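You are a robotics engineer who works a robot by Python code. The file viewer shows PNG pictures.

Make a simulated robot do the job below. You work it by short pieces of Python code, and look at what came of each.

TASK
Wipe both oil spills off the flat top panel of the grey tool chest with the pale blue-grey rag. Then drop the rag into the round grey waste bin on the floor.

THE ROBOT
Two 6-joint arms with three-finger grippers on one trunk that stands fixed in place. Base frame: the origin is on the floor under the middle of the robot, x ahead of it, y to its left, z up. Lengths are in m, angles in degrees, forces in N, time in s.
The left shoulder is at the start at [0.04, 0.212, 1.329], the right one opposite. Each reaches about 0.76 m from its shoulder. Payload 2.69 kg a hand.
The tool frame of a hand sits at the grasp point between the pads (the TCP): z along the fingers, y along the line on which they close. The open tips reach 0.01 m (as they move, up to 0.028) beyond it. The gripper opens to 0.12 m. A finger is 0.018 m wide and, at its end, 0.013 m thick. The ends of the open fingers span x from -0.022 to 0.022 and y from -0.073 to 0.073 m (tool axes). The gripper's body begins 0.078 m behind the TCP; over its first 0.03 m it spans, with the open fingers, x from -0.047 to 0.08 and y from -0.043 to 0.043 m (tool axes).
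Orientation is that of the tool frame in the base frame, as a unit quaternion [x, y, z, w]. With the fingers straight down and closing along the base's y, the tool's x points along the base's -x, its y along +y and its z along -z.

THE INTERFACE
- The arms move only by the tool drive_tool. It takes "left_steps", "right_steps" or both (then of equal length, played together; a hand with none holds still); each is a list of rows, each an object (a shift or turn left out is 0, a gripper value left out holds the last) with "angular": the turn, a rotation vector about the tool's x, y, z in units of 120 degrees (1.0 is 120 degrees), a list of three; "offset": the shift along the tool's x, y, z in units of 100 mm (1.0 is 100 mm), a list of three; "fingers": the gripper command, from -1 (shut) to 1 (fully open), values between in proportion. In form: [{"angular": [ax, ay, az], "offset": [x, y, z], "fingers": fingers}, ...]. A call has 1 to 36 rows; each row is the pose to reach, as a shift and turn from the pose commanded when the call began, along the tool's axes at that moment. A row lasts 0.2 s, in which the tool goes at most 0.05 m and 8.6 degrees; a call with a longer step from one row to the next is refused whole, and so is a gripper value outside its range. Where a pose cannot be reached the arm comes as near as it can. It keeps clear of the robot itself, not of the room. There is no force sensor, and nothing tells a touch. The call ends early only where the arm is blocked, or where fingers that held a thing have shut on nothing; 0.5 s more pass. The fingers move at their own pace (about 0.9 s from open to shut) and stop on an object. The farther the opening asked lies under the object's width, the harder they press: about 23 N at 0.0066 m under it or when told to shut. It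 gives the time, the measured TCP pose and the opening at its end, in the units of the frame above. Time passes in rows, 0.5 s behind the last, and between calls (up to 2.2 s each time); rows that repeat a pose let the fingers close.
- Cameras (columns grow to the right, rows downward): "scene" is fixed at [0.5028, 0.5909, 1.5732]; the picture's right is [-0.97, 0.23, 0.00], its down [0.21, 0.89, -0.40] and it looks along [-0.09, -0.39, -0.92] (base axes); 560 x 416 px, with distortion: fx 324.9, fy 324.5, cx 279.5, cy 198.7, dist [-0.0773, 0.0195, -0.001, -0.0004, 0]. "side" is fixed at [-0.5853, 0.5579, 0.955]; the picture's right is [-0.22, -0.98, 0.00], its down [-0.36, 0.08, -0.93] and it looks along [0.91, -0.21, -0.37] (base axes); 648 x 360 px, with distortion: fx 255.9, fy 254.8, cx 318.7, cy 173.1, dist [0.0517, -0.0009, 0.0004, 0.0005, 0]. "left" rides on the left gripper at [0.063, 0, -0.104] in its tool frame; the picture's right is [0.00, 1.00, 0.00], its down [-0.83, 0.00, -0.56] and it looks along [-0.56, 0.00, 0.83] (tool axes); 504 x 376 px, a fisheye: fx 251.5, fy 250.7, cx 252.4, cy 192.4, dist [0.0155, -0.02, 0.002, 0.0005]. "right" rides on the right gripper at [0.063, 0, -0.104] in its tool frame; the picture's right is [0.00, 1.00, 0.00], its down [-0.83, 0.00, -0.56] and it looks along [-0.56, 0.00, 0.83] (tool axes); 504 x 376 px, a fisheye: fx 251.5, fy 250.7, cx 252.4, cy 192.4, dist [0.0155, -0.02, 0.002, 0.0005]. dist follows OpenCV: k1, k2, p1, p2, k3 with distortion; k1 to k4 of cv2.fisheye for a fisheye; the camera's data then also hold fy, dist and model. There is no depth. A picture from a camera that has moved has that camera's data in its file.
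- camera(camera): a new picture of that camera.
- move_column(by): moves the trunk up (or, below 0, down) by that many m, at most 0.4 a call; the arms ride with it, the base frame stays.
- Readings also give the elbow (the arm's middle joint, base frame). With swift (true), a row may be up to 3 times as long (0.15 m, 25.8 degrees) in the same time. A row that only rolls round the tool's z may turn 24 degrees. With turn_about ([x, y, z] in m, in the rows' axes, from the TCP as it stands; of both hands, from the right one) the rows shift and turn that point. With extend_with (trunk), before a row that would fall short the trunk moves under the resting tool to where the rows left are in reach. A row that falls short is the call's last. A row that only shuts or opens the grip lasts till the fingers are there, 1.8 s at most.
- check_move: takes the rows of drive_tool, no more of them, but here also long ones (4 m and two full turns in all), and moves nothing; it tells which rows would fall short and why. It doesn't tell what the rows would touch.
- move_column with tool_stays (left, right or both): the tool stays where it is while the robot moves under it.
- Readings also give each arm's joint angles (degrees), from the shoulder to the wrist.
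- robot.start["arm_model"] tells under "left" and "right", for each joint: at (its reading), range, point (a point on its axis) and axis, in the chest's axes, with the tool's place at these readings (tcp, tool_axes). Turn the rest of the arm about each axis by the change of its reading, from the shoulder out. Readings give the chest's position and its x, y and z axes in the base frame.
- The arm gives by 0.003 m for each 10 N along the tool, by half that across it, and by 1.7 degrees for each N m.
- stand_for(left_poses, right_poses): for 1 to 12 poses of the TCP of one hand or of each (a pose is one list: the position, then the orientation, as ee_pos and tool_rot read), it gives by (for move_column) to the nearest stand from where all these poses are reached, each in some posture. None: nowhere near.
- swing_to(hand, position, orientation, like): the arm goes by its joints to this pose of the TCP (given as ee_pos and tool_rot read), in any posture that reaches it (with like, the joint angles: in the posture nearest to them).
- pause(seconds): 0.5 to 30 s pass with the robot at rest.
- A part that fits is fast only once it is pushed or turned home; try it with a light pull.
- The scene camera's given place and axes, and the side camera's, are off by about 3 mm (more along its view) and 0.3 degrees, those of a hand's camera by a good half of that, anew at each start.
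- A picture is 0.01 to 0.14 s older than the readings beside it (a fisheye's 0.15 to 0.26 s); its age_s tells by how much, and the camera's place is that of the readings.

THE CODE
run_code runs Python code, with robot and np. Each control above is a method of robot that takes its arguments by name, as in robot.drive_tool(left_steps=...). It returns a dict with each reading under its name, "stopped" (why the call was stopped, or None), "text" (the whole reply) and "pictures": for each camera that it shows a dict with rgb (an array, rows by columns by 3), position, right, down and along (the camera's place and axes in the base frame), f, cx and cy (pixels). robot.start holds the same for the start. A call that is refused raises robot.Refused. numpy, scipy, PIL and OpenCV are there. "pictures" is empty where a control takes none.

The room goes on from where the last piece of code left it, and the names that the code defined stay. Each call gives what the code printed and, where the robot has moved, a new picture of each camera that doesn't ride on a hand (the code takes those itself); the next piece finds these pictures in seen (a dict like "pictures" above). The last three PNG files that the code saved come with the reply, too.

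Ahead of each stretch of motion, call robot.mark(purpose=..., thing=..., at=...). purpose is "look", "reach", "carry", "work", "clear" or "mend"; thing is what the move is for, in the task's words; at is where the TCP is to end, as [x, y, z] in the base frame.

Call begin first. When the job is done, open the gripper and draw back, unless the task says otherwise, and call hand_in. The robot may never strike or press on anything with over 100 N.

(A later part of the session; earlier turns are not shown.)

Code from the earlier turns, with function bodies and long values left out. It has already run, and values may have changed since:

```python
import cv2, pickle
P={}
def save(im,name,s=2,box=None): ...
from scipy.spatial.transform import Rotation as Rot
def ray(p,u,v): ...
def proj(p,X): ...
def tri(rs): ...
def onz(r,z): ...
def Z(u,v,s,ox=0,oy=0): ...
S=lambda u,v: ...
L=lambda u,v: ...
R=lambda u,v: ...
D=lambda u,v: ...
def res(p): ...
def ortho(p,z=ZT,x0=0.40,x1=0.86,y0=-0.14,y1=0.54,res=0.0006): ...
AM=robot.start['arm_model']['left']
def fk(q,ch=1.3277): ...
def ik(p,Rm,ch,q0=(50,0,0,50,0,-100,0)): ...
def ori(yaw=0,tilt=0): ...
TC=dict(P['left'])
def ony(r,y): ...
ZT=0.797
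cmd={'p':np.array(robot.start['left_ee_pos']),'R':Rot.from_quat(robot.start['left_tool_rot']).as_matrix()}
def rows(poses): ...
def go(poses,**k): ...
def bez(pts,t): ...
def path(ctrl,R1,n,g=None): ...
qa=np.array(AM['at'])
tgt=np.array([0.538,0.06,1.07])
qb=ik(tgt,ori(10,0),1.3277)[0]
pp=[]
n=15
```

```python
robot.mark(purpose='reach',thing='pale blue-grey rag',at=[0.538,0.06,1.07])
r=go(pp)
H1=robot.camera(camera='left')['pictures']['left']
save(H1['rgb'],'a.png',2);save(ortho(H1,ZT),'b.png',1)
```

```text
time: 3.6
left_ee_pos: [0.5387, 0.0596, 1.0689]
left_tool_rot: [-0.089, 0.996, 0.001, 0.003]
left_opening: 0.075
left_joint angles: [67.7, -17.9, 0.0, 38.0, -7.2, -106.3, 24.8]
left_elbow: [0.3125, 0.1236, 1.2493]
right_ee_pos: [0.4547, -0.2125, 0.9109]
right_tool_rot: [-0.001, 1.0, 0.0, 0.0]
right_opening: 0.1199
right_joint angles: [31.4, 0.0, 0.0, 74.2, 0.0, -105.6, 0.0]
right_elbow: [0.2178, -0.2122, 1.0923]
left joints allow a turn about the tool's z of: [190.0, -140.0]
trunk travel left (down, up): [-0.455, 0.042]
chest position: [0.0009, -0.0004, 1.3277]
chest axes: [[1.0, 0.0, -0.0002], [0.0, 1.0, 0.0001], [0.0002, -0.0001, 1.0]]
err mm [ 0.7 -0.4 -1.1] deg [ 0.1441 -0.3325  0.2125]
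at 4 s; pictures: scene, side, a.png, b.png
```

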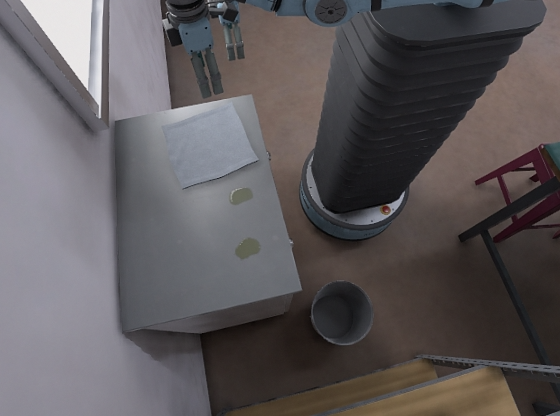

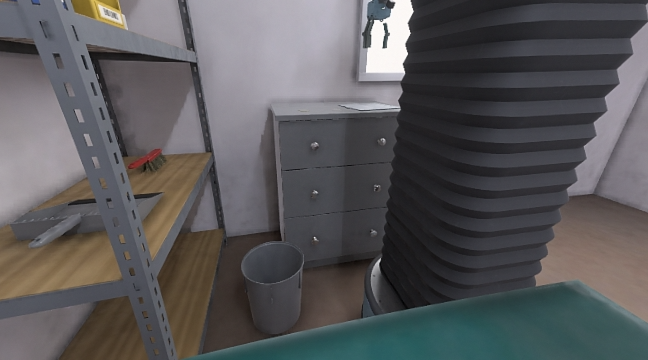

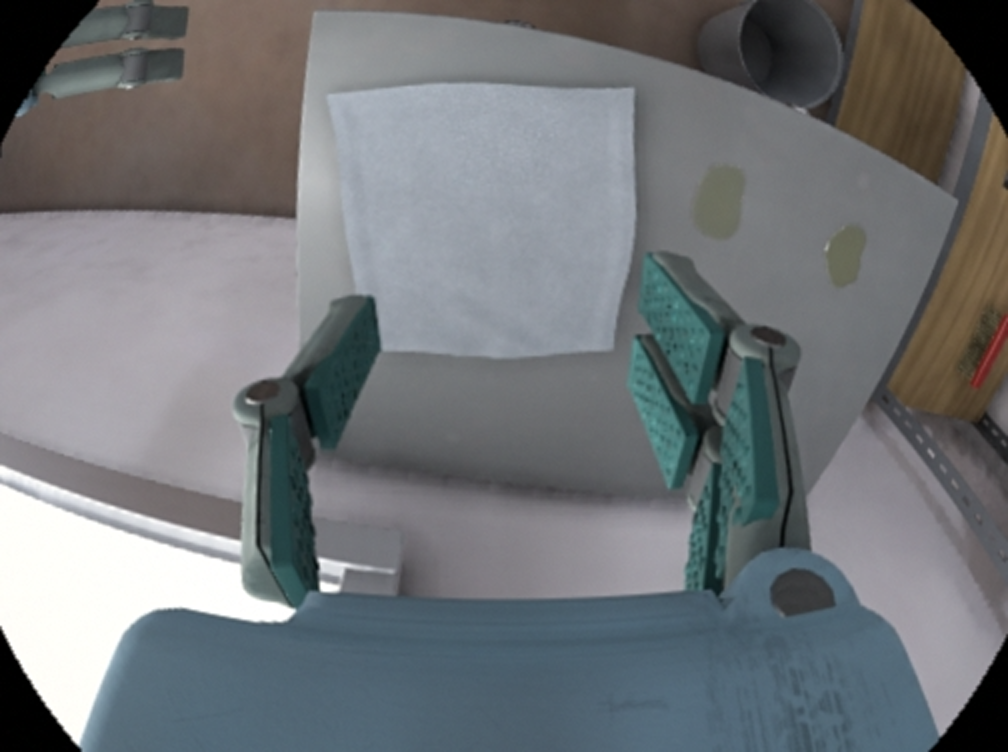

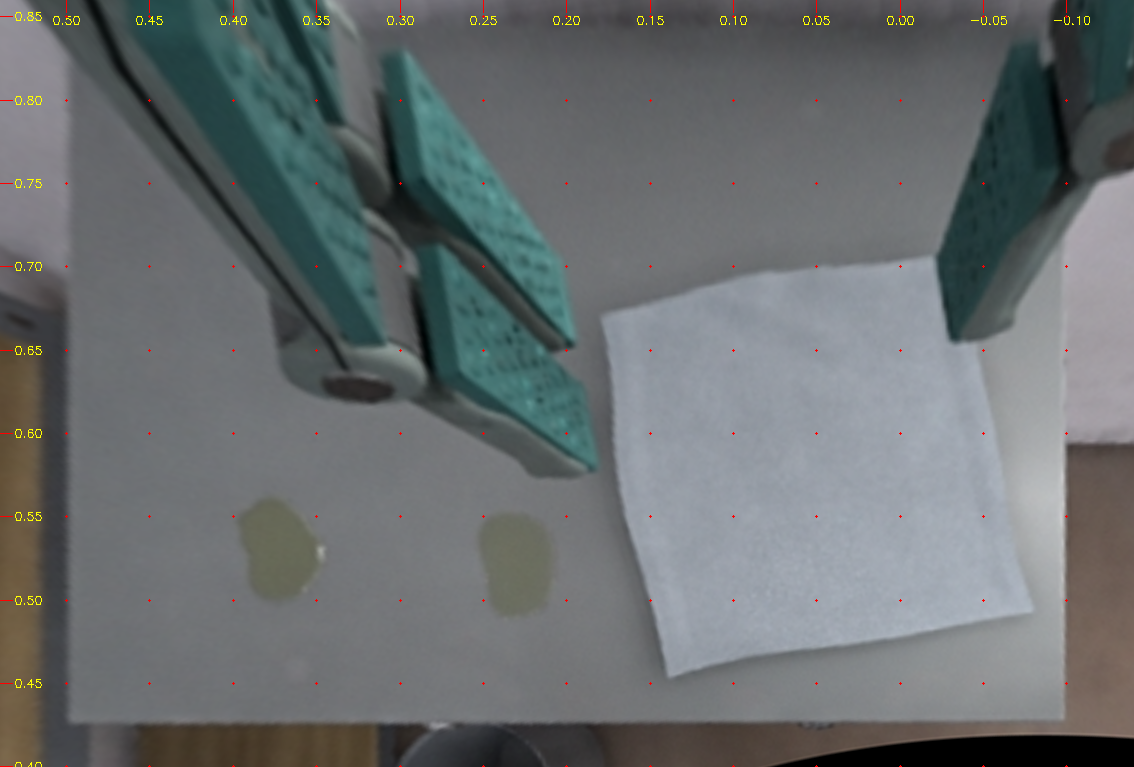

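```python
for uv,y in [((373,296),-.0375),((381,349),-.0375),((648,253),.0375),((639,304),.0375),((636,336),.0375),((627,383),.0375)]:
    print(ony(ray(TC,*Z(*uv,2)),y))
robot.mark(purpose='reach',thing='pale blue-grey rag',at=[0.538,0.06,0.855])
r=robot.move_column(by=-0.215);print(r['text'])
cmd['p']=cmd['p']+[0,0,-0.215]
H2=robot.camera(camera='left')['pictures']['left']
save(H2['rgb'],'a.png',2);save(ortho(H2,ZT),'b.png',1)
```

```text
[ 0.0073 -0.0375  0.0247]
[-0.0106 -0.0375  0.0255]
[0.022  0.0375 0.0199]
[0.0059 0.0375 0.0223]
[-0.0036  0.0375  0.0208]
[-0.0211  0.0375  0.0227]
time: 6.8
left_ee_pos: [0.5383, 0.0587, 0.8555]
left_tool_rot: [-0.089, 0.996, -0.001, 0.003]
left_opening: 0.075
left_joint angles: [67.5, -17.8, 0.0, 38.6, -7.1, -106.6, 24.7]
left_elbow: [0.3093, 0.1244, 1.0341]
right_ee_pos: [0.4539, -0.2123, 0.6961]
right_tool_rot: [-0.001, 1.0, 0.0, 0.0]
right_opening: 0.1199
right_joint angles: [31.4, 0.0, 0.0, 74.3, 0.0, -105.7, 0.0]
right_elbow: [0.2134, -0.2093, 0.8756]
trunk travel left (down, up): [-0.24, 0.257]
chest position: [0.0012, -0.0003, 1.1125]
chest axes: [[1.0, 0.0, -0.0001], [0.0, 1.0, 0.0001], [0.0001, -0.0001, 1.0]]
at 7 s; pictures: scene, side, a.png, b.png
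```

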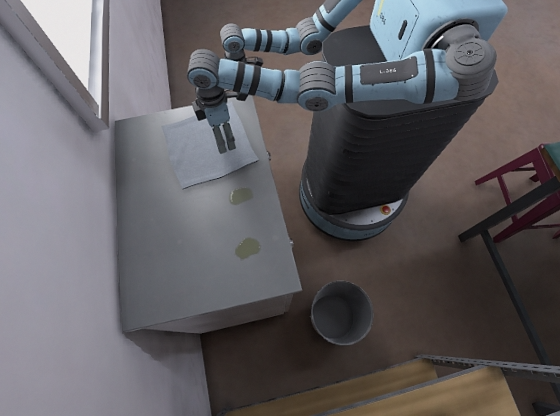

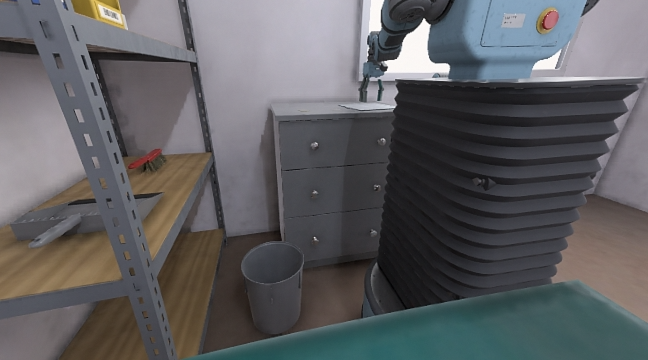

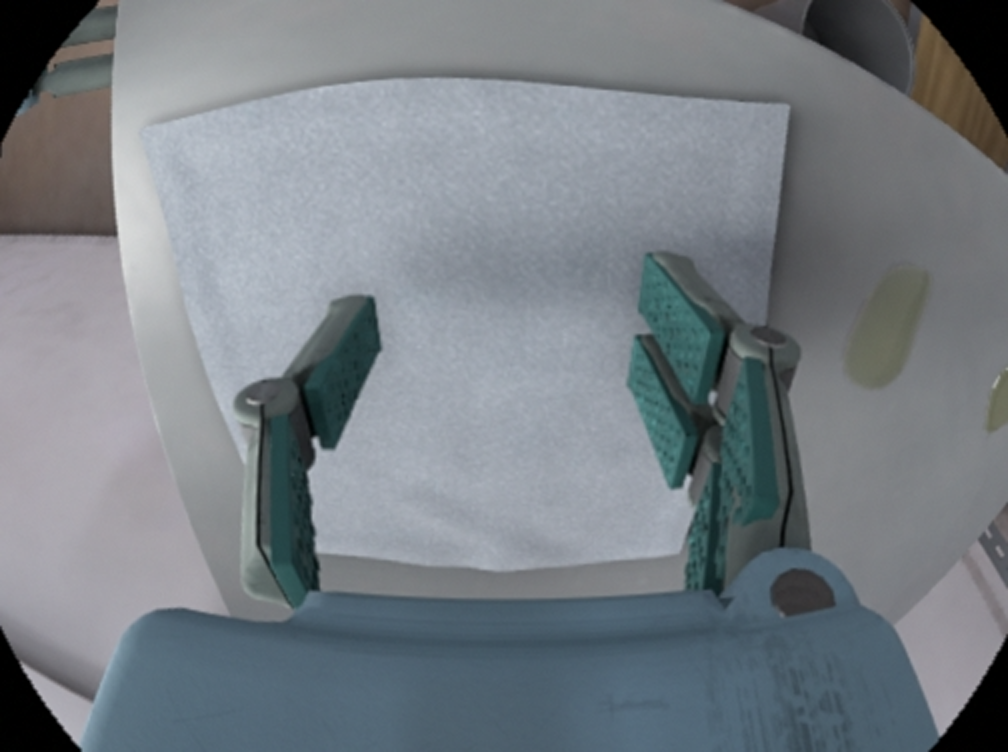

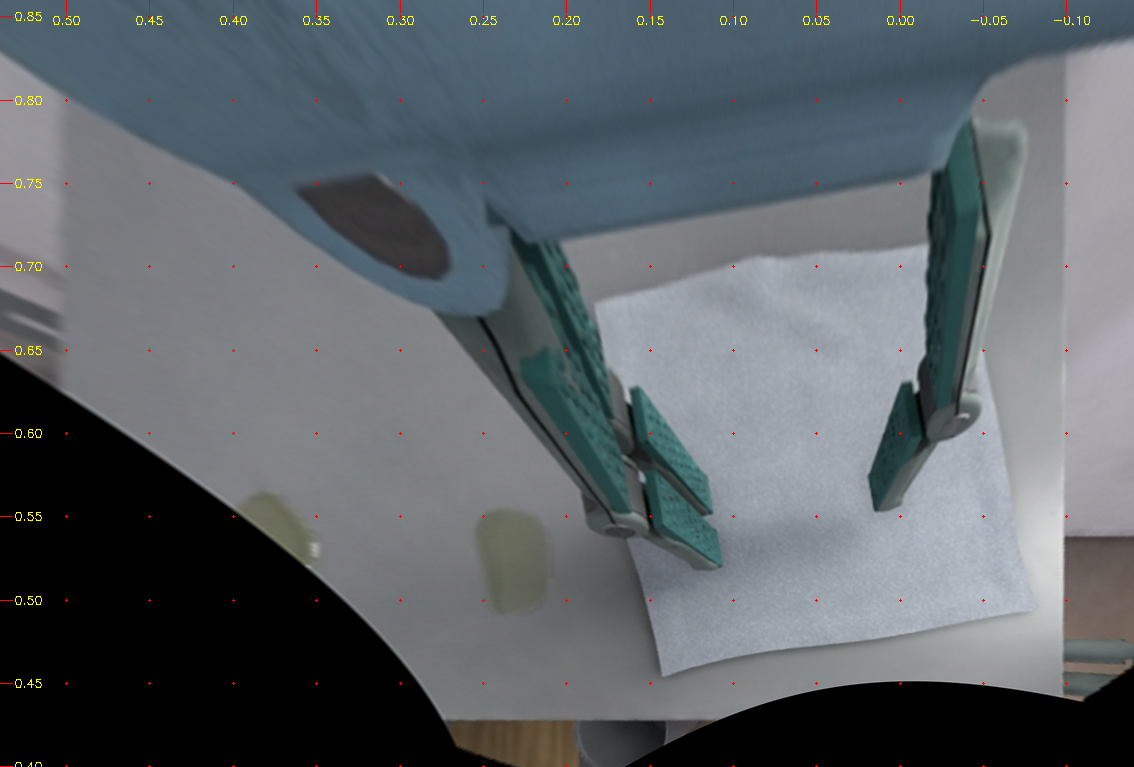

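```python
A=lambda u,v: ray(H1,*Z(u,v,2));B=lambda u,v: ray(H2,*Z(u,v,2))
print('rag NL',tri([A(634,88),B(790,105)]),tri([A(634,88),B(790,105),L(205,345)]))
print('rag NR',tri([A(328,95),B(142,128)]),tri([A(328,95),B(142,128),L(75,380)]))
print('rag FL',tri([A(613,349),B(680,553)]),tri([A(613,349),B(680,553),L(297,511)]))
def spill(p,z,x,y):
    im=ortho(p,z,x-.045,x+.045,y-.045,y+.045,0.0005).astype(float)
    m=cv2.GaussianBlur((im[...,0]+im[...,1])/2-im[...,2],(0,0),2)
    th=(np.median(m[70:110,70:110])+np.median(m[:,-10:]))/2
    n,l=cv2.connectedComponents((m>th).astype(np.uint8));rr,cc=np.nonzero(l==l[90,90])
    return np.array([x+.045-rr.mean()*.0005,y+.045-cc.mean()*.0005])
for z in [.795,.797,.799,.801,.803]:
    print(z,[spill(p,z,.523,.231) for p in (P['scene'],P['left'],H1,H2)])
print(tri([A(719,202),B(886,327),L(313,402)]))
for z in [.795,.797,.799,.801,.803]: print(z,onz(B(113,120),z),onz(B(886,327),z),onz(A(303,120),z),onz(A(719,202),z),onz(A(956,203),z),onz(L(620,304),z))
save(seen['side']['rgb'],'a.png',10,(330,60,410,130));save(seen['scene']['rgb'],'b.png',8,(160,90,290,210))
```

```text
rag NL (array([0.4551, 0.1372, 0.8072]), [0.0005, 0.0005]) (array([0.4549, 0.1395, 0.8019]), [0.0013, 0.0007, 0.0007])
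rag NR (array([ 0.4937, -0.077 ,  0.8019]), [0.0002, 0.0002]) (array([ 0.4945, -0.0797,  0.7956]), [0.0008, 0.0018, 0.0015])
rag FL (array([0.6647, 0.1761, 0.8073]), [0.0002, 0.0002]) (array([0.6663, 0.1774, 0.8044]), [0.0002, 0.0014, 0.0013])
0.795 [array([0.5241, 0.2254]), array([0.5251, 0.2286]), array([0.5223, 0.231 ]), array([0.5281, 0.2367])]
0.797 [array([0.5241, 0.2263]), array([0.5234, 0.2295]), array([0.5219, 0.23  ]), array([0.5278, 0.2347])]
0.799 [array([0.524 , 0.2272]), array([0.522 , 0.2305]), array([0.5216, 0.229 ]), array([0.524 , 0.2299])]
0.801 [array([0.524 , 0.2282]), array([0.5204, 0.2316]), array([0.5214, 0.2281]), array([0.5233, 0.2276])]
0.803 [array([0.5239, 0.2291]), array([0.5189, 0.2326]), array([0.5212, 0.2271]), array([0.5226, 0.2253])]
(array([0.5229, 0.2314, 0.7947]), [0.0008, 0.0008, 0.0003])
0.795 [ 0.4904 -0.0983  0.795 ] [0.5235 0.2317 0.795 ] [ 0.5143 -0.0978  0.795 ] [0.5223 0.2306 0.795 ] [0.4303 0.4994 0.795 ] [0.4287 0.4981 0.795 ]
0.797 [ 0.4902 -0.0965  0.797 ] [0.5229 0.2295 0.797 ] [ 0.5141 -0.097   0.797 ] [0.522  0.2296 0.797 ] [0.4305 0.4971 0.797 ] [0.4277 0.4976 0.797 ]
0.799 [ 0.49   -0.0947  0.799 ] [0.5223 0.2273 0.799 ] [ 0.5139 -0.0963  0.799 ] [0.5217 0.2286 0.799 ] [0.4307 0.4947 0.799 ] [0.4268 0.4971 0.799 ]
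0.801 [ 0.4898 -0.0929  0.801 ] [0.5218 0.2251 0.801 ] [ 0.5136 -0.0955  0.801 ] [0.5215 0.2277 0.801 ] [0.431  0.4923 0.801 ] [0.4259 0.4966 0.801 ]
0.803 [ 0.4896 -0.0911  0.803 ] [0.5212 0.2228 0.803 ] [ 0.5134 -0.0947  0.803 ] [0.5212 0.2267 0.803 ] [0.4312 0.4899 0.803 ] [0.425  0.4961 0.803 ]
at 7 s; pictures: a.png, b.png
```

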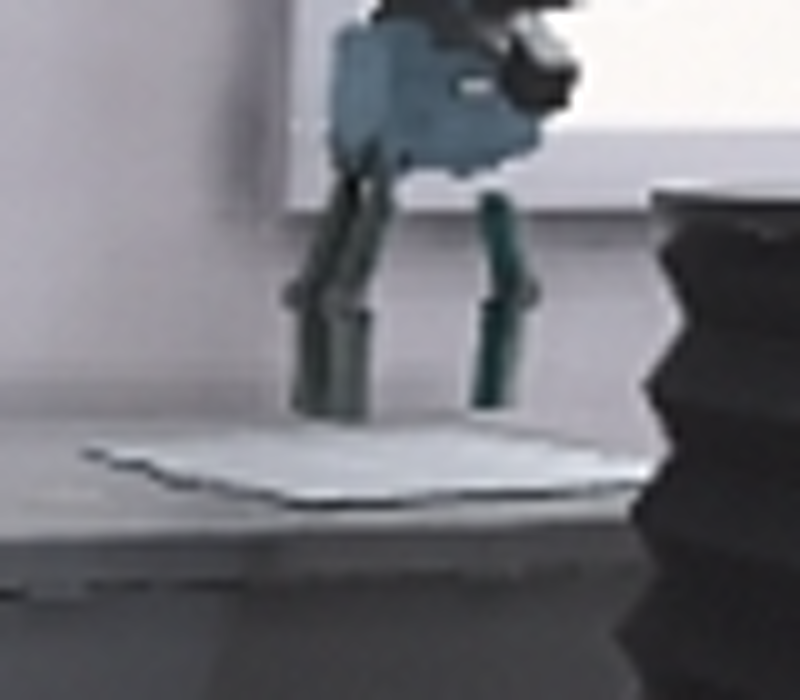

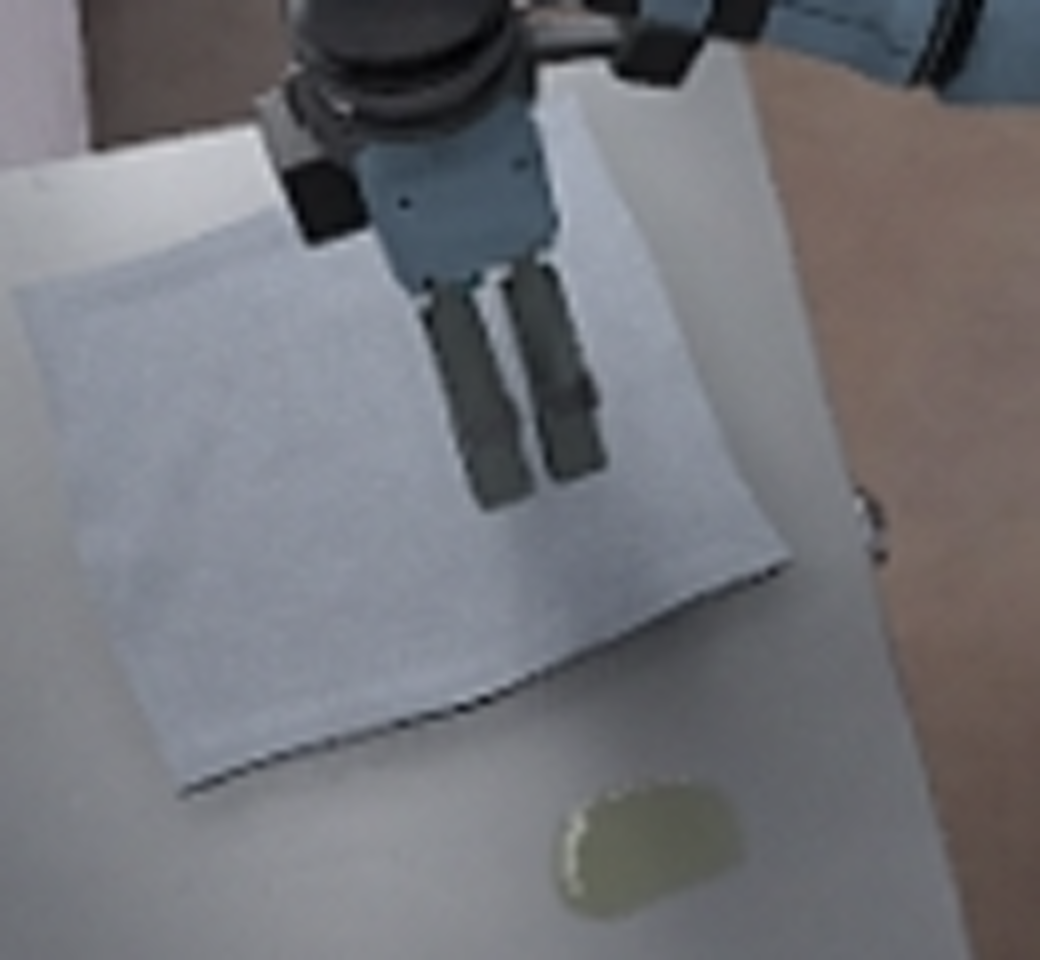

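```python
ZT=0.7975
robot.mark(purpose='reach',thing='pale blue-grey rag',at=[0.538,0.058,0.8235])
r=go(path([(0.538,0.058,0.8235)],ori(10,0),5))
H3=robot.camera(camera='left')['pictures']['left']
save(H3['rgb'],'a.png',2)
save(r['pictures']['side']['rgb'],'b.png',10,(330,60,410,130))
```

```text
time: 9.0
left_ee_pos: [0.5374, 0.0576, 0.8281]
left_tool_rot: [-0.09, 0.996, 0.002, 0.003]
left_opening: 0.0759
left_joint angles: [66.3, -17.9, 0.0, 34.1, -7.5, -101.1, 25.2]
left_elbow: [0.3039, 0.1223, 1.0261]
right_ee_pos: [0.4538, -0.2122, 0.6959]
right_tool_rot: [-0.001, 1.0, 0.0, 0.0]
right_opening: 0.1199
right_joint angles: [31.4, 0.0, 0.0, 74.2, 0.0, -105.6, 0.0]
right_elbow: [0.2134, -0.2093, 0.8756]
left joints allow a turn about the tool's z of: [190.0, -140.0]
trunk travel left (down, up): [-0.24, 0.257]
chest position: [-0.001, -0.001, 1.1147]
chest axes: [[1.0, 0.0, 0.0008], [0.0, 1.0, 0.0004], [-0.0008, -0.0004, 1.0]]
err mm [-0.6 -0.4  4.6] deg [ 0.2583 -0.3225  0.3266]
Traceback (most recent call last):
  File "code10", line 7, in <module>
    save(r['pictures']['side']['rgb'],'b.png',10,(330,60,410,130))
         ~~~~~~~~~~~~~^^^^^^^^
KeyError: 'side'
at 9 s; pictures: scene, side, a.png
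```

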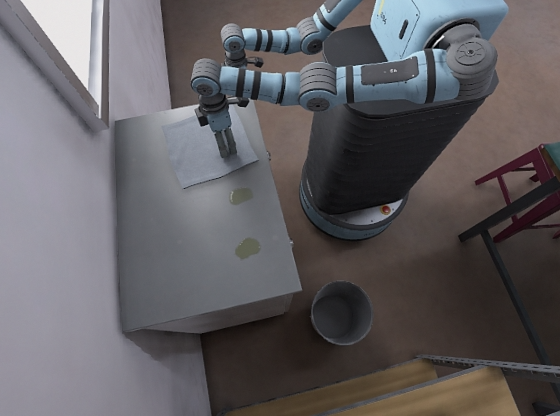

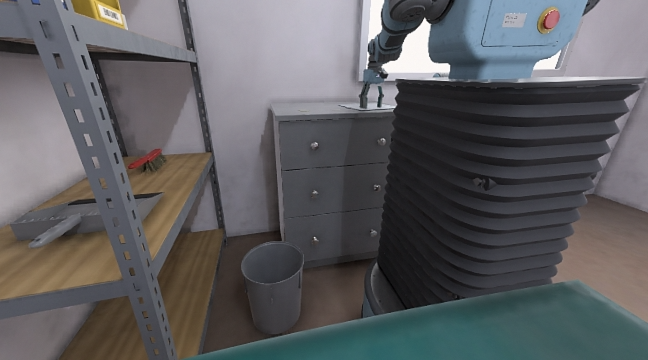

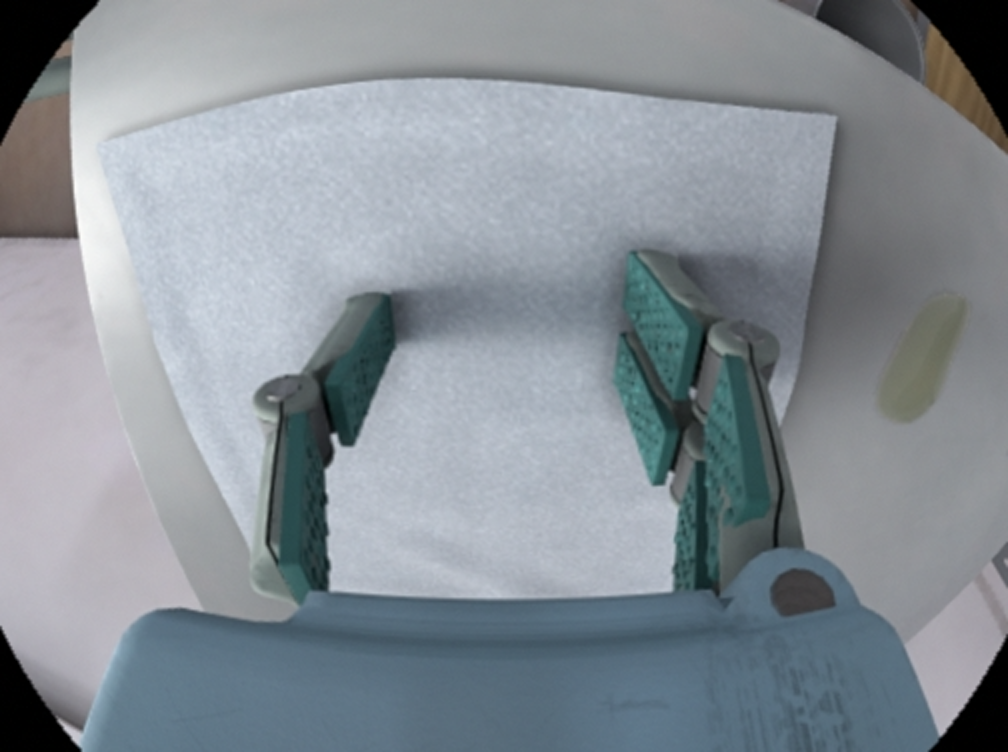

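```python
r=robot.camera(camera='left');print(r['text']);save(r['pictures']['left']['rgb'],'a.png',2)
save(seen['side']['rgb'],'b.png',10,(330,60,410,130))
```

```text
taken
at 9 s; pictures: a.png, b.png
```

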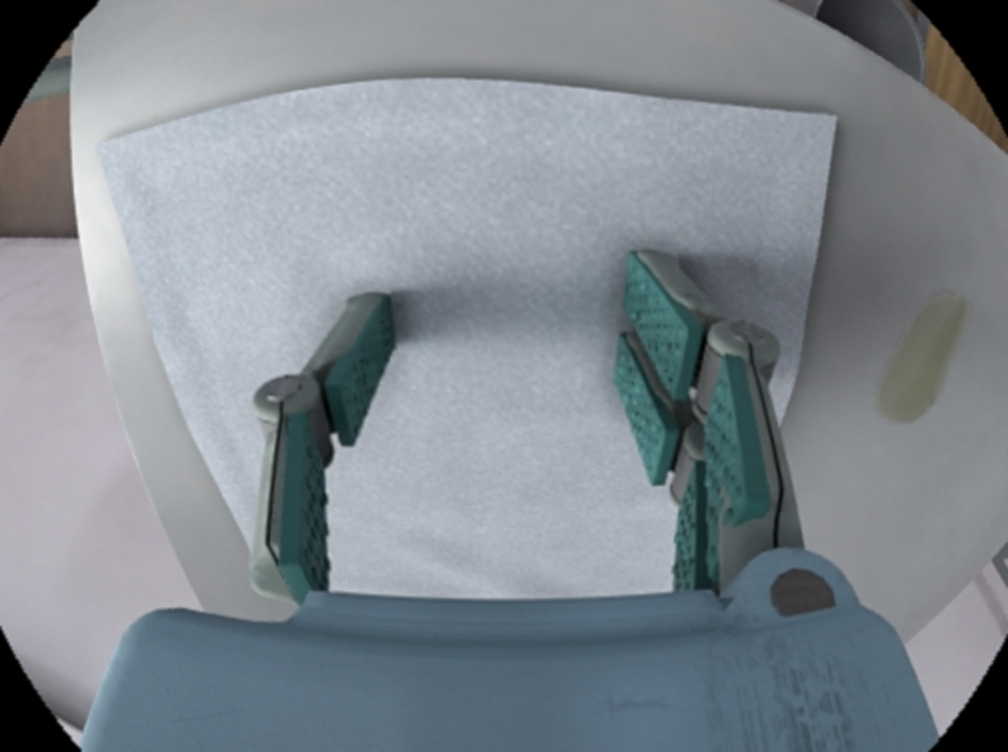

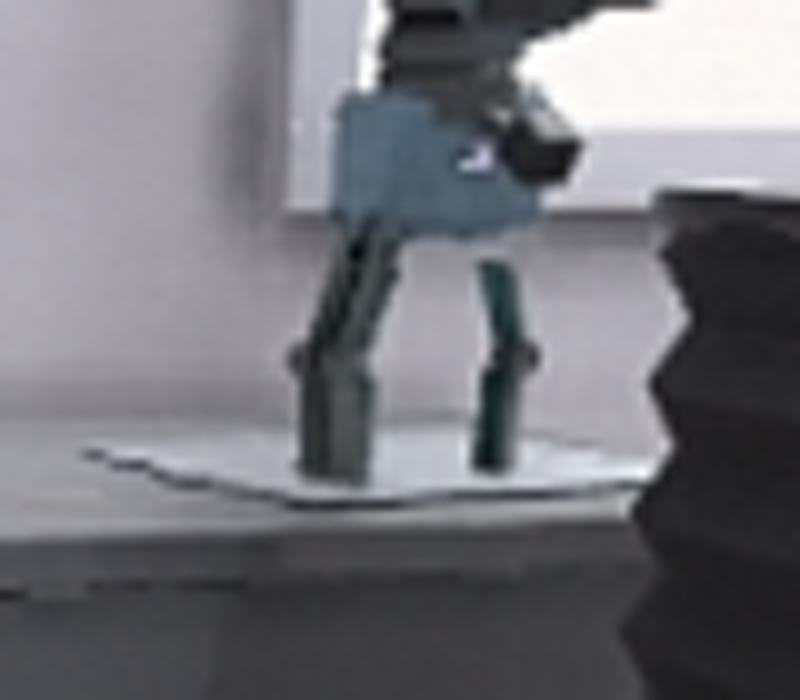

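```python
robot.mark(purpose='reach',thing='pale blue-grey rag',at=[0.538,0.058,0.8285])
Rg=ori(10,0)
r=go([((0.538,0.058,z),Rg,g) for z,g in [(0.8262,0.055),(0.8278,0.038),(0.8285,0.02),(0.8285,0.0)]])
def look(box=(160,90,320,290)):
    h=robot.camera(camera='left')['pictures']['left'];save(h['rgb'],'a.png',2)
    save(robot.camera(camera='side')['pictures']['side']['rgb'],'b.png',7,(260,55,410,135))
    s=robot.camera(camera='scene')['pictures']['scene'];save(s['rgb'],'c.png',5,box)
    return h,s
h,s=look()
```

```text
time: 11.2
left_ee_pos: [0.5384, 0.0567, 0.8304]
left_tool_rot: [-0.087, 0.996, 0.002, 0.001]
left_opening: 0.0084
left_joint angles: [67.0, -17.8, 0.0, 33.5, -7.3, -101.4, 24.9]
left_elbow: [0.3087, 0.1214, 1.0294]
right_ee_pos: [0.4541, -0.212, 0.6958]
right_tool_rot: [-0.001, 1.0, 0.0, 0.0]
right_opening: 0.1199
right_joint angles: [31.4, 0.0, 0.0, 74.2, 0.0, -105.6, 0.0]
right_elbow: [0.2134, -0.2093, 0.8756]
left joints allow a turn about the tool's z of: [190.0, -140.0]
trunk travel left (down, up): [-0.24, 0.257]
chest position: [-0.0006, -0.0006, 1.1148]
chest axes: [[1.0, 0.0, 0.0004], [0.0, 1.0, 0.0001], [-0.0004, -0.0001, 1.0]]
err mm [ 0.4 -1.3  1.9] deg [ 0.2383 -0.0942 -0.0158]
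at 11 s; pictures: scene, side, a.png, b.png, c.png
```

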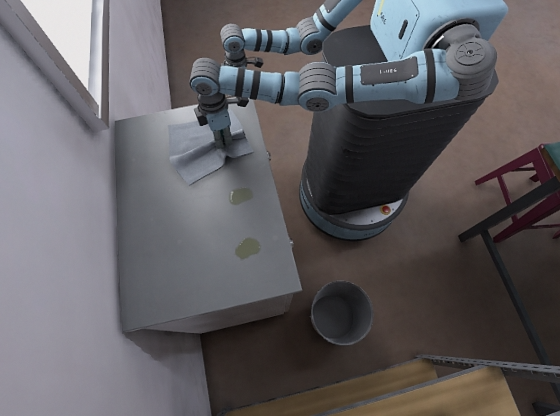

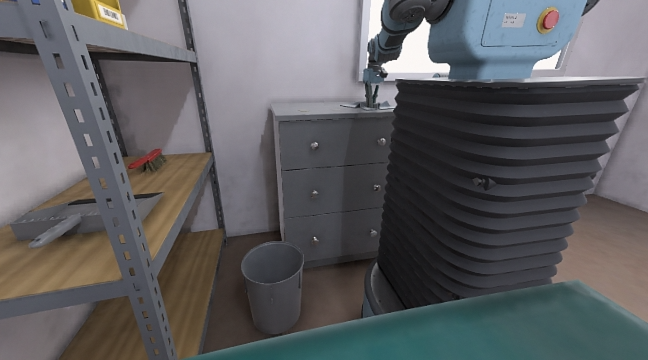

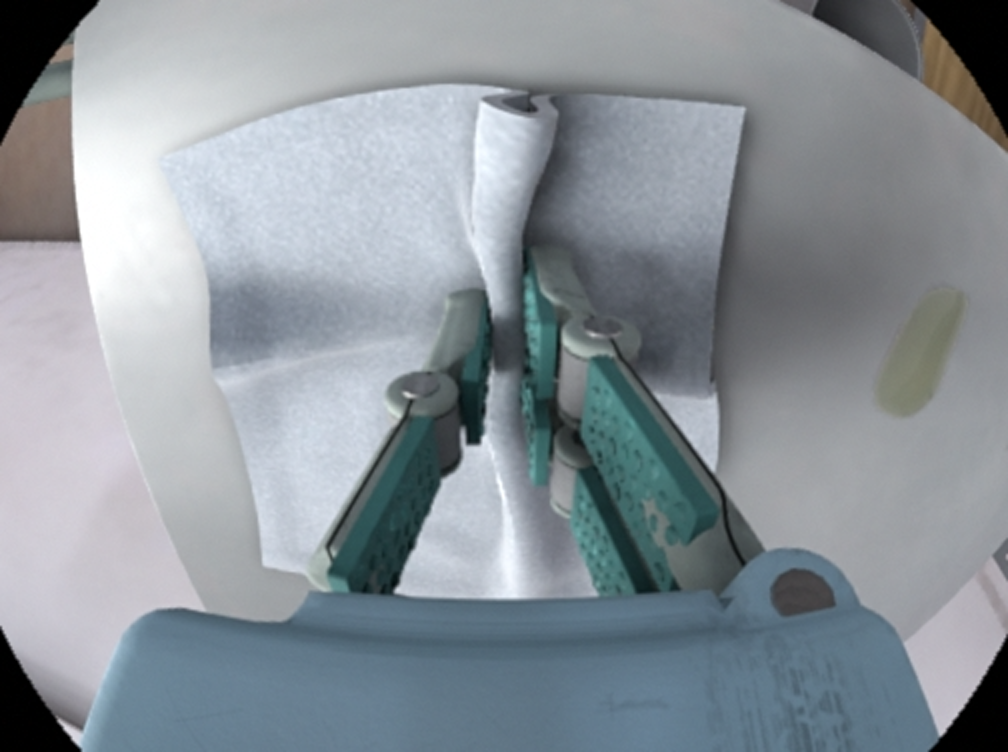

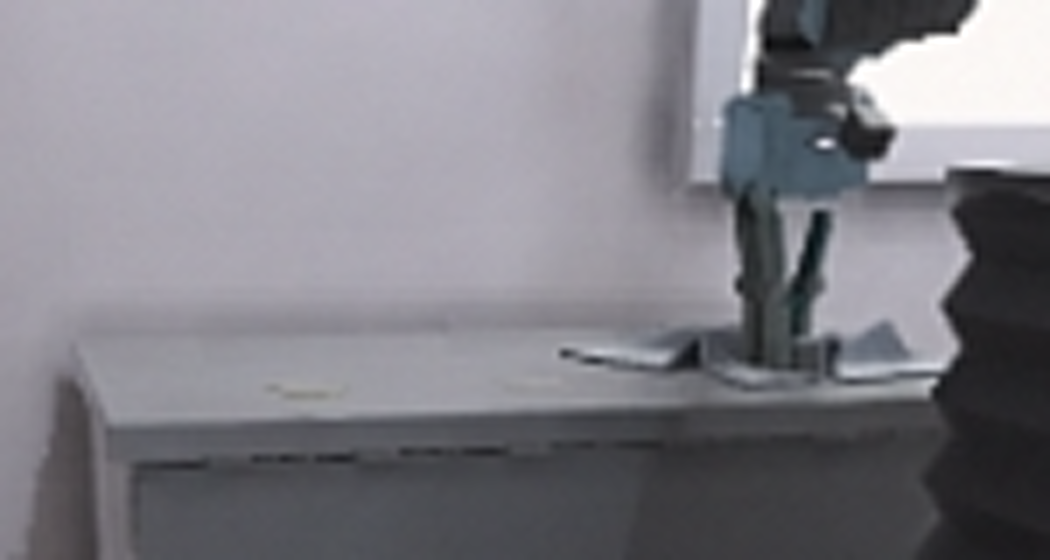

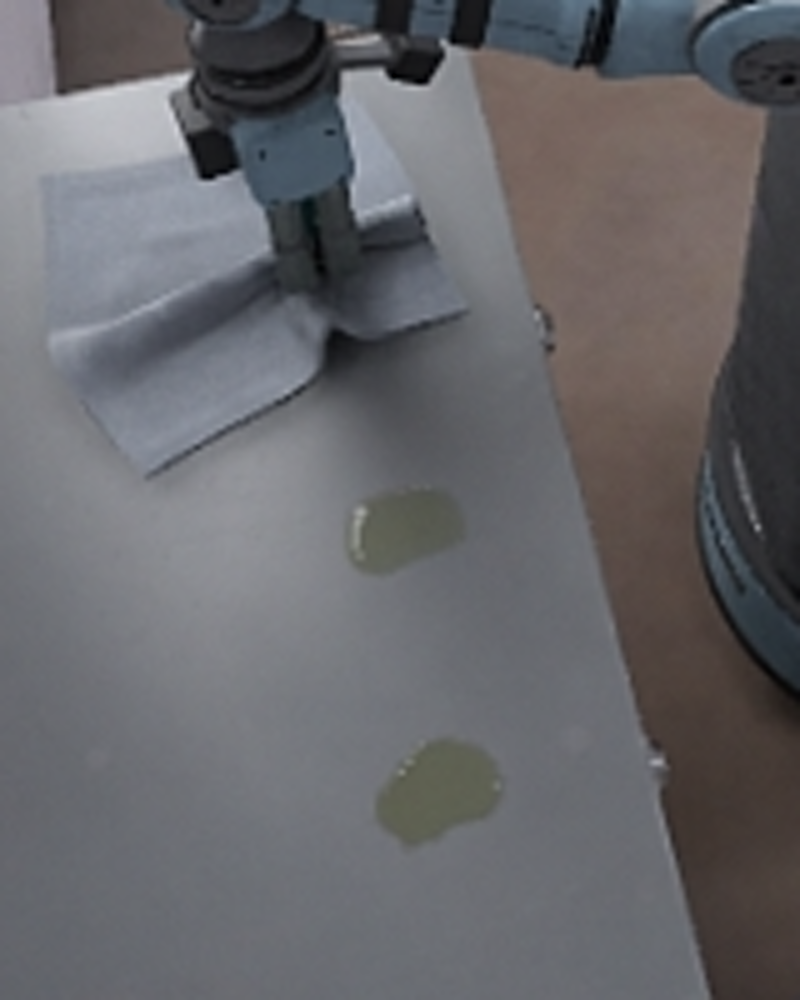

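```python
ZW=0.8275
def loops(xc,y0,y1,nl,ax=0.02,ay=0.014,k=8):
    out=[]
    for i in range(1,nl*k+1):
        a=2*np.pi*i/k
        out.append((xc+ax*np.cos(a),y0+(y1-y0)*i/(nl*k)+ay*np.sin(a)))
    return out
xy=[(0.538,0.070),(0.539,0.092),(0.540,0.119),(0.541,0.147),(0.542,0.174),(0.543,0.197)]+loops(0.523,0.197,0.257,3)+[(0.543,0.277),(0.543,0.297),(0.543,0.317),(0.543,0.332)]
pp=[((x,y,ZW),Rg,0.0) for x,y in xy]
print(len(pp),robot.check_move(left_steps=rows(pp))['text'])
robot.mark(purpose='work',thing='first oil spill on the tool chest top, with the rag',at=list(pp[-1][0]))
r=go(pp)
h,s=look((160,130,320,330))
```

```text
34 left hand would fall short: row 9, 10, 11, 17, 18, 19, 20, 25, 26, 27 (row 9: joint 5 at its end (1 is at the shoulder); short by 0.016 m and 0.0 degrees; another posture of the arm reaches the last pose; with extend_with the robot looks for a place from which the rows are in reach)
time: 13.2
left_ee_pos: [0.5262, 0.2146, 0.83]
left_tool_rot: [-0.086, 0.996, 0.0, 0.005]
left_opening: 0.008
left_joint angles: [55.5, 0.3, 0.0, 60.2, 0.1, -115.3, 9.7]
left_elbow: [0.2971, 0.2121, 0.9725]
left hand out of reach, approached as far as the arm can: row 9 (row 9: joint 5 at its end (1 is at the shoulder); short by 0.017 m and 0.0 degrees)
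right_ee_pos: [0.4539, -0.2122, 0.6959]
right_tool_rot: [-0.001, 1.0, 0.0, 0.0]
right_opening: 0.1199
right_joint angles: [31.4, 0.0, 0.0, 74.2, 0.0, -105.6, 0.0]
right_elbow: [0.2134, -0.2093, 0.8756]
left joints allow a turn about the tool's z of: [180.0, -160.0]
trunk travel left (down, up): [-0.24, 0.257]
chest position: [-0.001, -0.001, 1.1148]
chest axes: [[1.0, 0.0, 0.0008], [0.0, 1.0, 0.0005], [-0.0008, -0.0005, 1.0]]
err mm [ -16.8 -117.4    2.5] deg [ 0.05   -0.5709 -0.13  ]
at 13 s; pictures: scene, side, a.png, b.png, c.png
```

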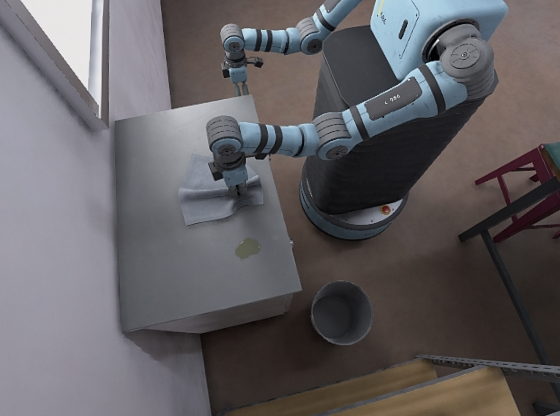

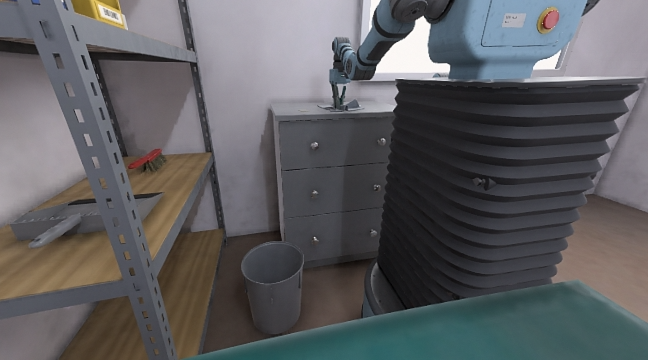

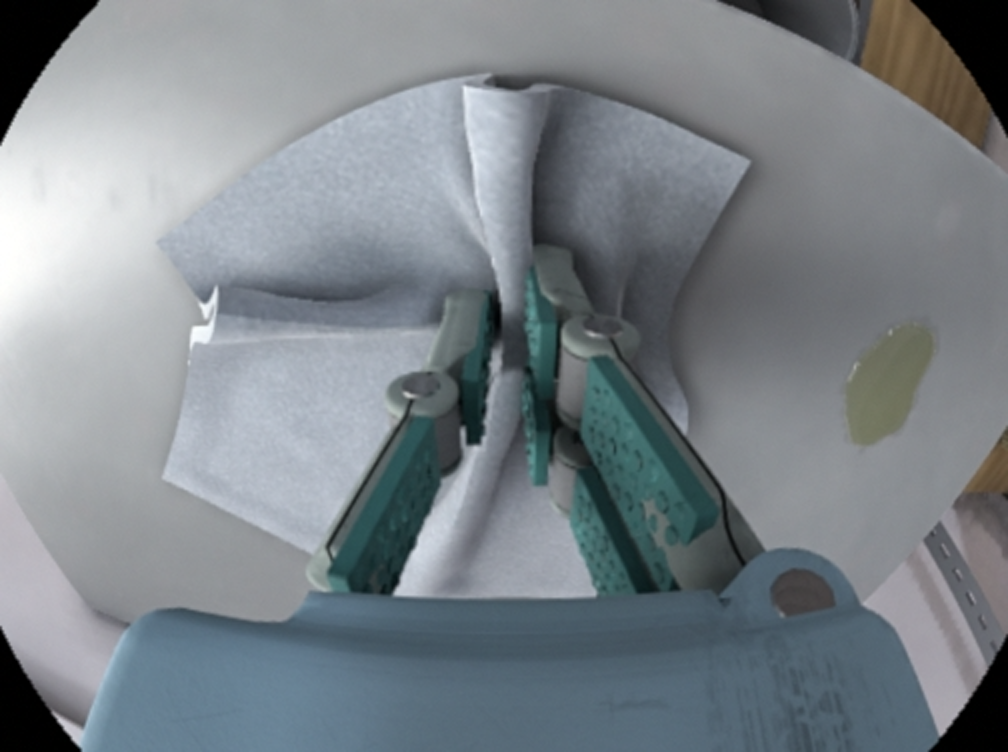

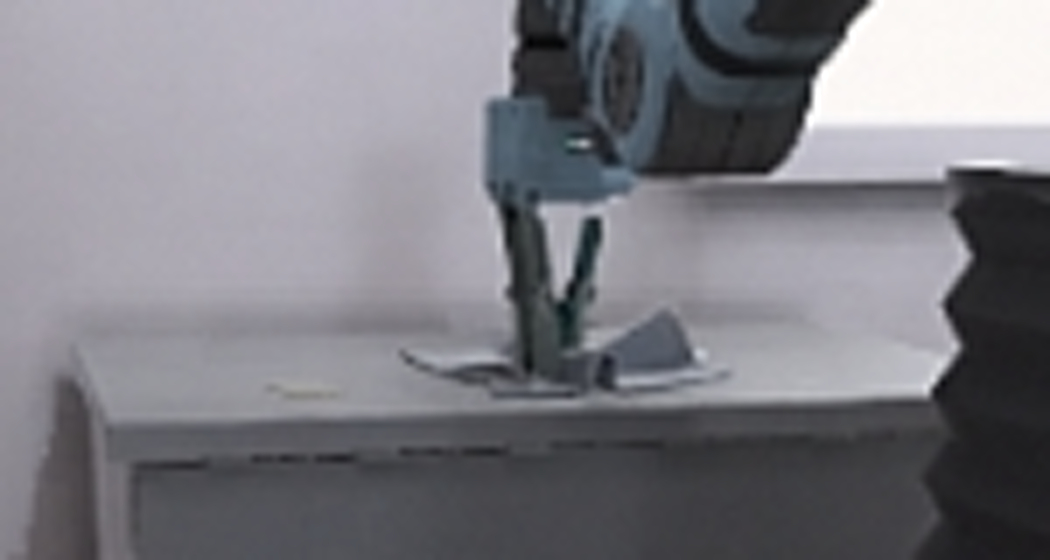

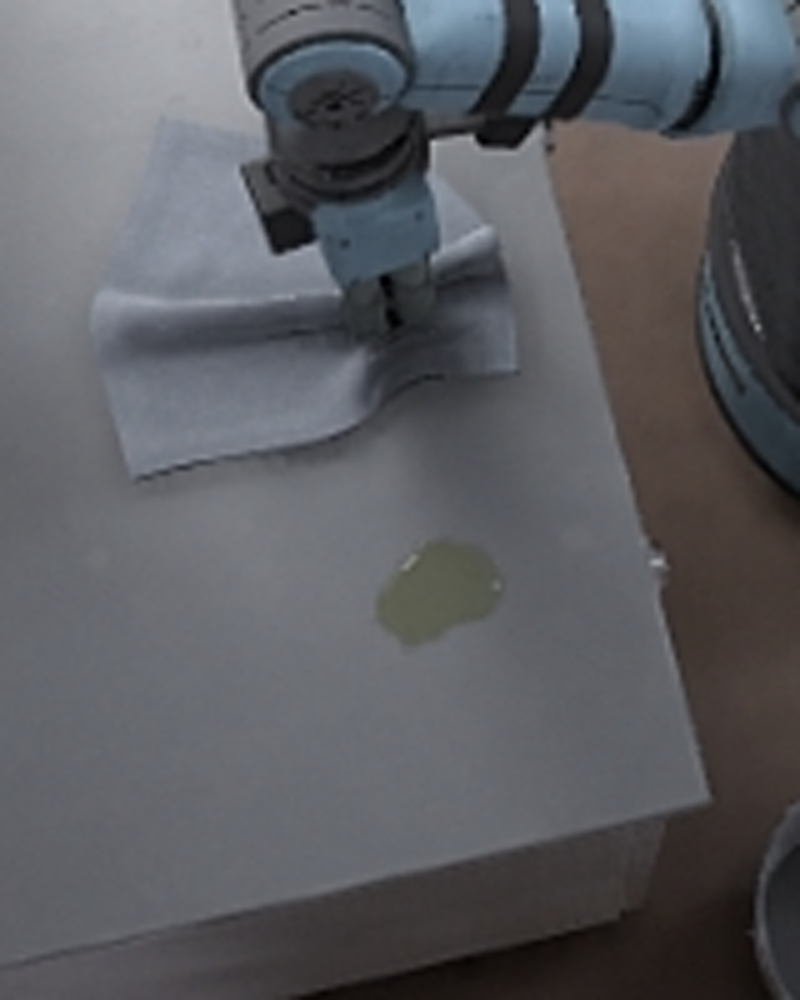

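```python
for d in [.215,.19,.18,.17,.16]:
    print(d,[ (ik(np.array([x,y,ZW]),Rg,1.3277-d)[0][[3,5]].tolist(),ik(np.array([x,y,ZW]),Rg,1.3277-d)[1]) for x,y in [(0.505,0.21),(0.512,0.34),(0.545,0.37),(0.545,0.39),(0.55,0.37)]])
cmd['p']=np.array([0.526,0.2146,ZW]);cmd['R']=Rg
for dx,dz in [(0,0),(-0.01,0),(-0.03,0),(0,0.02)]:
    print(dx,dz,robot.check_move(left_steps=rows([(cmd['p']+[dx,0,dz],Rg,0.)]))['text'])
```

```text
0.215 [([60.6, -115.0], 0.0195), ([58.0, -114.0], 0.0), ([22.7, -95.5], 0.0), ([12.0, -89.1], 0.0027), ([12.0, -89.3], 0.0016)]
0.19 [([65.7, -115.0], 0.0059), ([55.8, -109.9], 0.0), ([12.0, -86.7], 0.0009), ([12.0, -85.9], 0.0051), ([12.0, -86.1], 0.0041)]
0.18 [([67.0, -115.0], 0.0001), ([54.7, -108.2], 0.0), ([12.0, -85.4], 0.0021), ([12.0, -84.6], 0.0063), ([12.0, -84.8], 0.0053)]
0.17 [([66.0, -113.3], 0.0), ([53.4, -106.4], 0.0), ([12.0, -84.1], 0.0034), ([12.0, -83.2], 0.0076), ([12.0, -83.4], 0.0066)]
0.16 [([64.9, -111.4], 0.0), ([52.0, -104.5], 0.0), ([12.0, -82.7], 0.0049), ([12.0, -81.9], 0.0091), ([12.0, -82.1], 0.008)]
0 0 every row is in reach
-0.01 0 left hand would fall short: row 1 (row 1: joint 5 at its end (1 is at the shoulder); short by 0.01 m and 0.0 degrees; the last pose is in reach with the trunk moved by 0.05 m; with extend_with the robot looks for a place from which the rows are in reach)
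-0.03 0 left hand would fall short: row 1 (row 1: joint 5 at its end (1 is at the shoulder); short by 0.03 m and 0.0 degrees; the last pose is in reach with the trunk moved by 0.05 m; with extend_with the robot looks for a place from which the rows are in reach)
0 0.02 left hand would fall short: row 1 (row 1: joint 5 at its end (1 is at the shoulder); short by 0.018 m and 0.0 degrees; the last pose is in reach with the trunk moved by 0.05 m; with extend_with the robot looks for a place from which the rows are in reach)
at 13 s; pictures: scene, side
```

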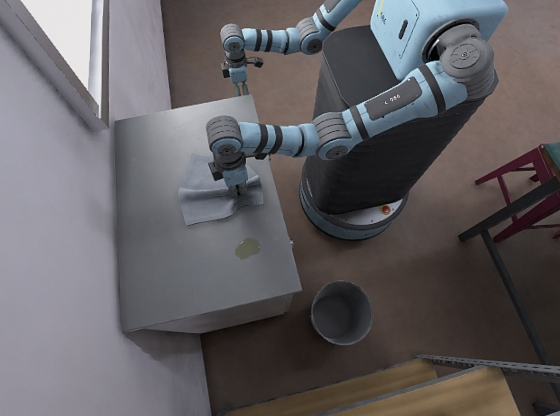

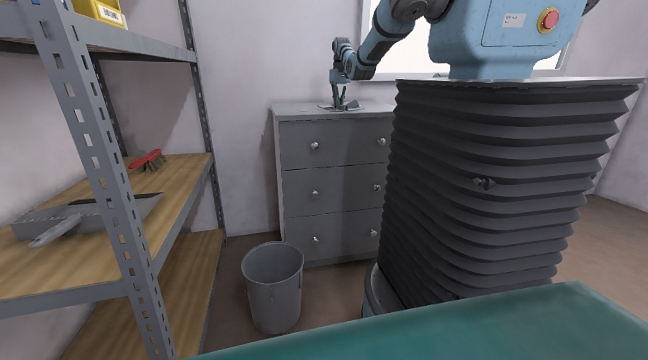

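```python
robot.mark(purpose='work',thing='first oil spill on the tool chest top, with the rag',at=[0.526,0.2146,ZW])
r=robot.move_column(by=0.042,tool_stays='left');print(r['text'])
```

```text
time: 14.6
left_ee_pos: [0.5263, 0.2145, 0.8299]
left_tool_rot: [-0.086, 0.996, 0.002, 0.002]
left_opening: 0.008
left_joint angles: [52.8, 0.2, 0.0, 55.9, -0.1, -108.4, 9.7]
left_elbow: [0.2855, 0.2124, 0.9992]
right_ee_pos: [0.4533, -0.2118, 0.7373]
right_tool_rot: [-0.001, 1.0, 0.0, 0.0]
right_opening: 0.1199
right_joint angles: [31.3, 0.0, 0.0, 74.4, 0.0, -105.8, 0.0]
right_elbow: [0.216, -0.2115, 0.9195]
trunk travel left (down, up): [-0.282, 0.215]
chest position: [-0.0006, -0.0002, 1.1551]
chest axes: [[1.0, 0.0001, 0.0007], [-0.0001, 1.0, 0.0006], [-0.0007, -0.0006, 1.0]]
at 15 s; pictures: scene, side
```

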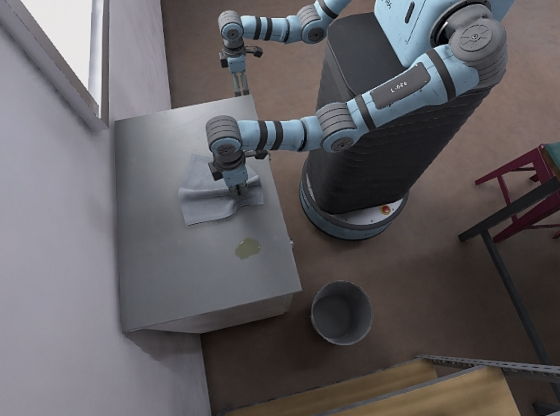

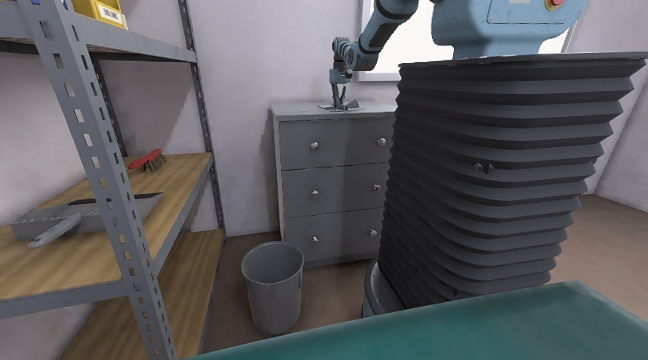

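```python
xy=loops(0.524,0.197,0.257,3,ax=0.0195)[2:]+[(0.543,0.277),(0.541,0.298),(0.539,0.319),(0.537,0.340),(0.534,0.358),(0.531,0.370)]
pp=[((x,y,ZW),Rg,0.0) for x,y in xy]
c=robot.check_move(left_steps=rows(pp))['text'];print(len(pp),c)
if c.startswith('every'):
    robot.mark(purpose='work',thing='oil spills on the tool chest top, with the rag',at=list(pp[-1][0]))
    r=go(pp)
    h,s=look((160,130,320,330))
```

```text
28 every row is in reach
time: 20.5
left_ee_pos: [0.5302, 0.3683, 0.8302]
left_tool_rot: [-0.086, 0.996, -0.001, 0.002]
left_opening: 0.008
left_joint angles: [62.1, 18.1, 0.0, 33.6, 8.6, -96.6, -5.2]
left_elbow: [0.2996, 0.3034, 1.0477]
right_ee_pos: [0.4534, -0.2118, 0.7372]
right_tool_rot: [-0.001, 1.0, 0.0, 0.0]
right_opening: 0.1199
right_joint angles: [31.4, 0.0, 0.0, 74.4, 0.0, -105.8, 0.0]
right_elbow: [0.216, -0.2115, 0.9195]
left joints allow a turn about the tool's z of: [160.0, -170.0]
trunk travel left (down, up): [-0.282, 0.215]
chest position: [-0.0006, -0.0003, 1.155]
chest axes: [[1.0, 0.0, 0.0007], [0.0, 1.0, 0.0007], [-0.0007, -0.0007, 1.0]]
err mm [-0.8 -1.7  2.7] deg [-0.0942 -0.2384 -0.13  ]
at 21 s; pictures: scene, side, a.png, b.png, c.png
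```

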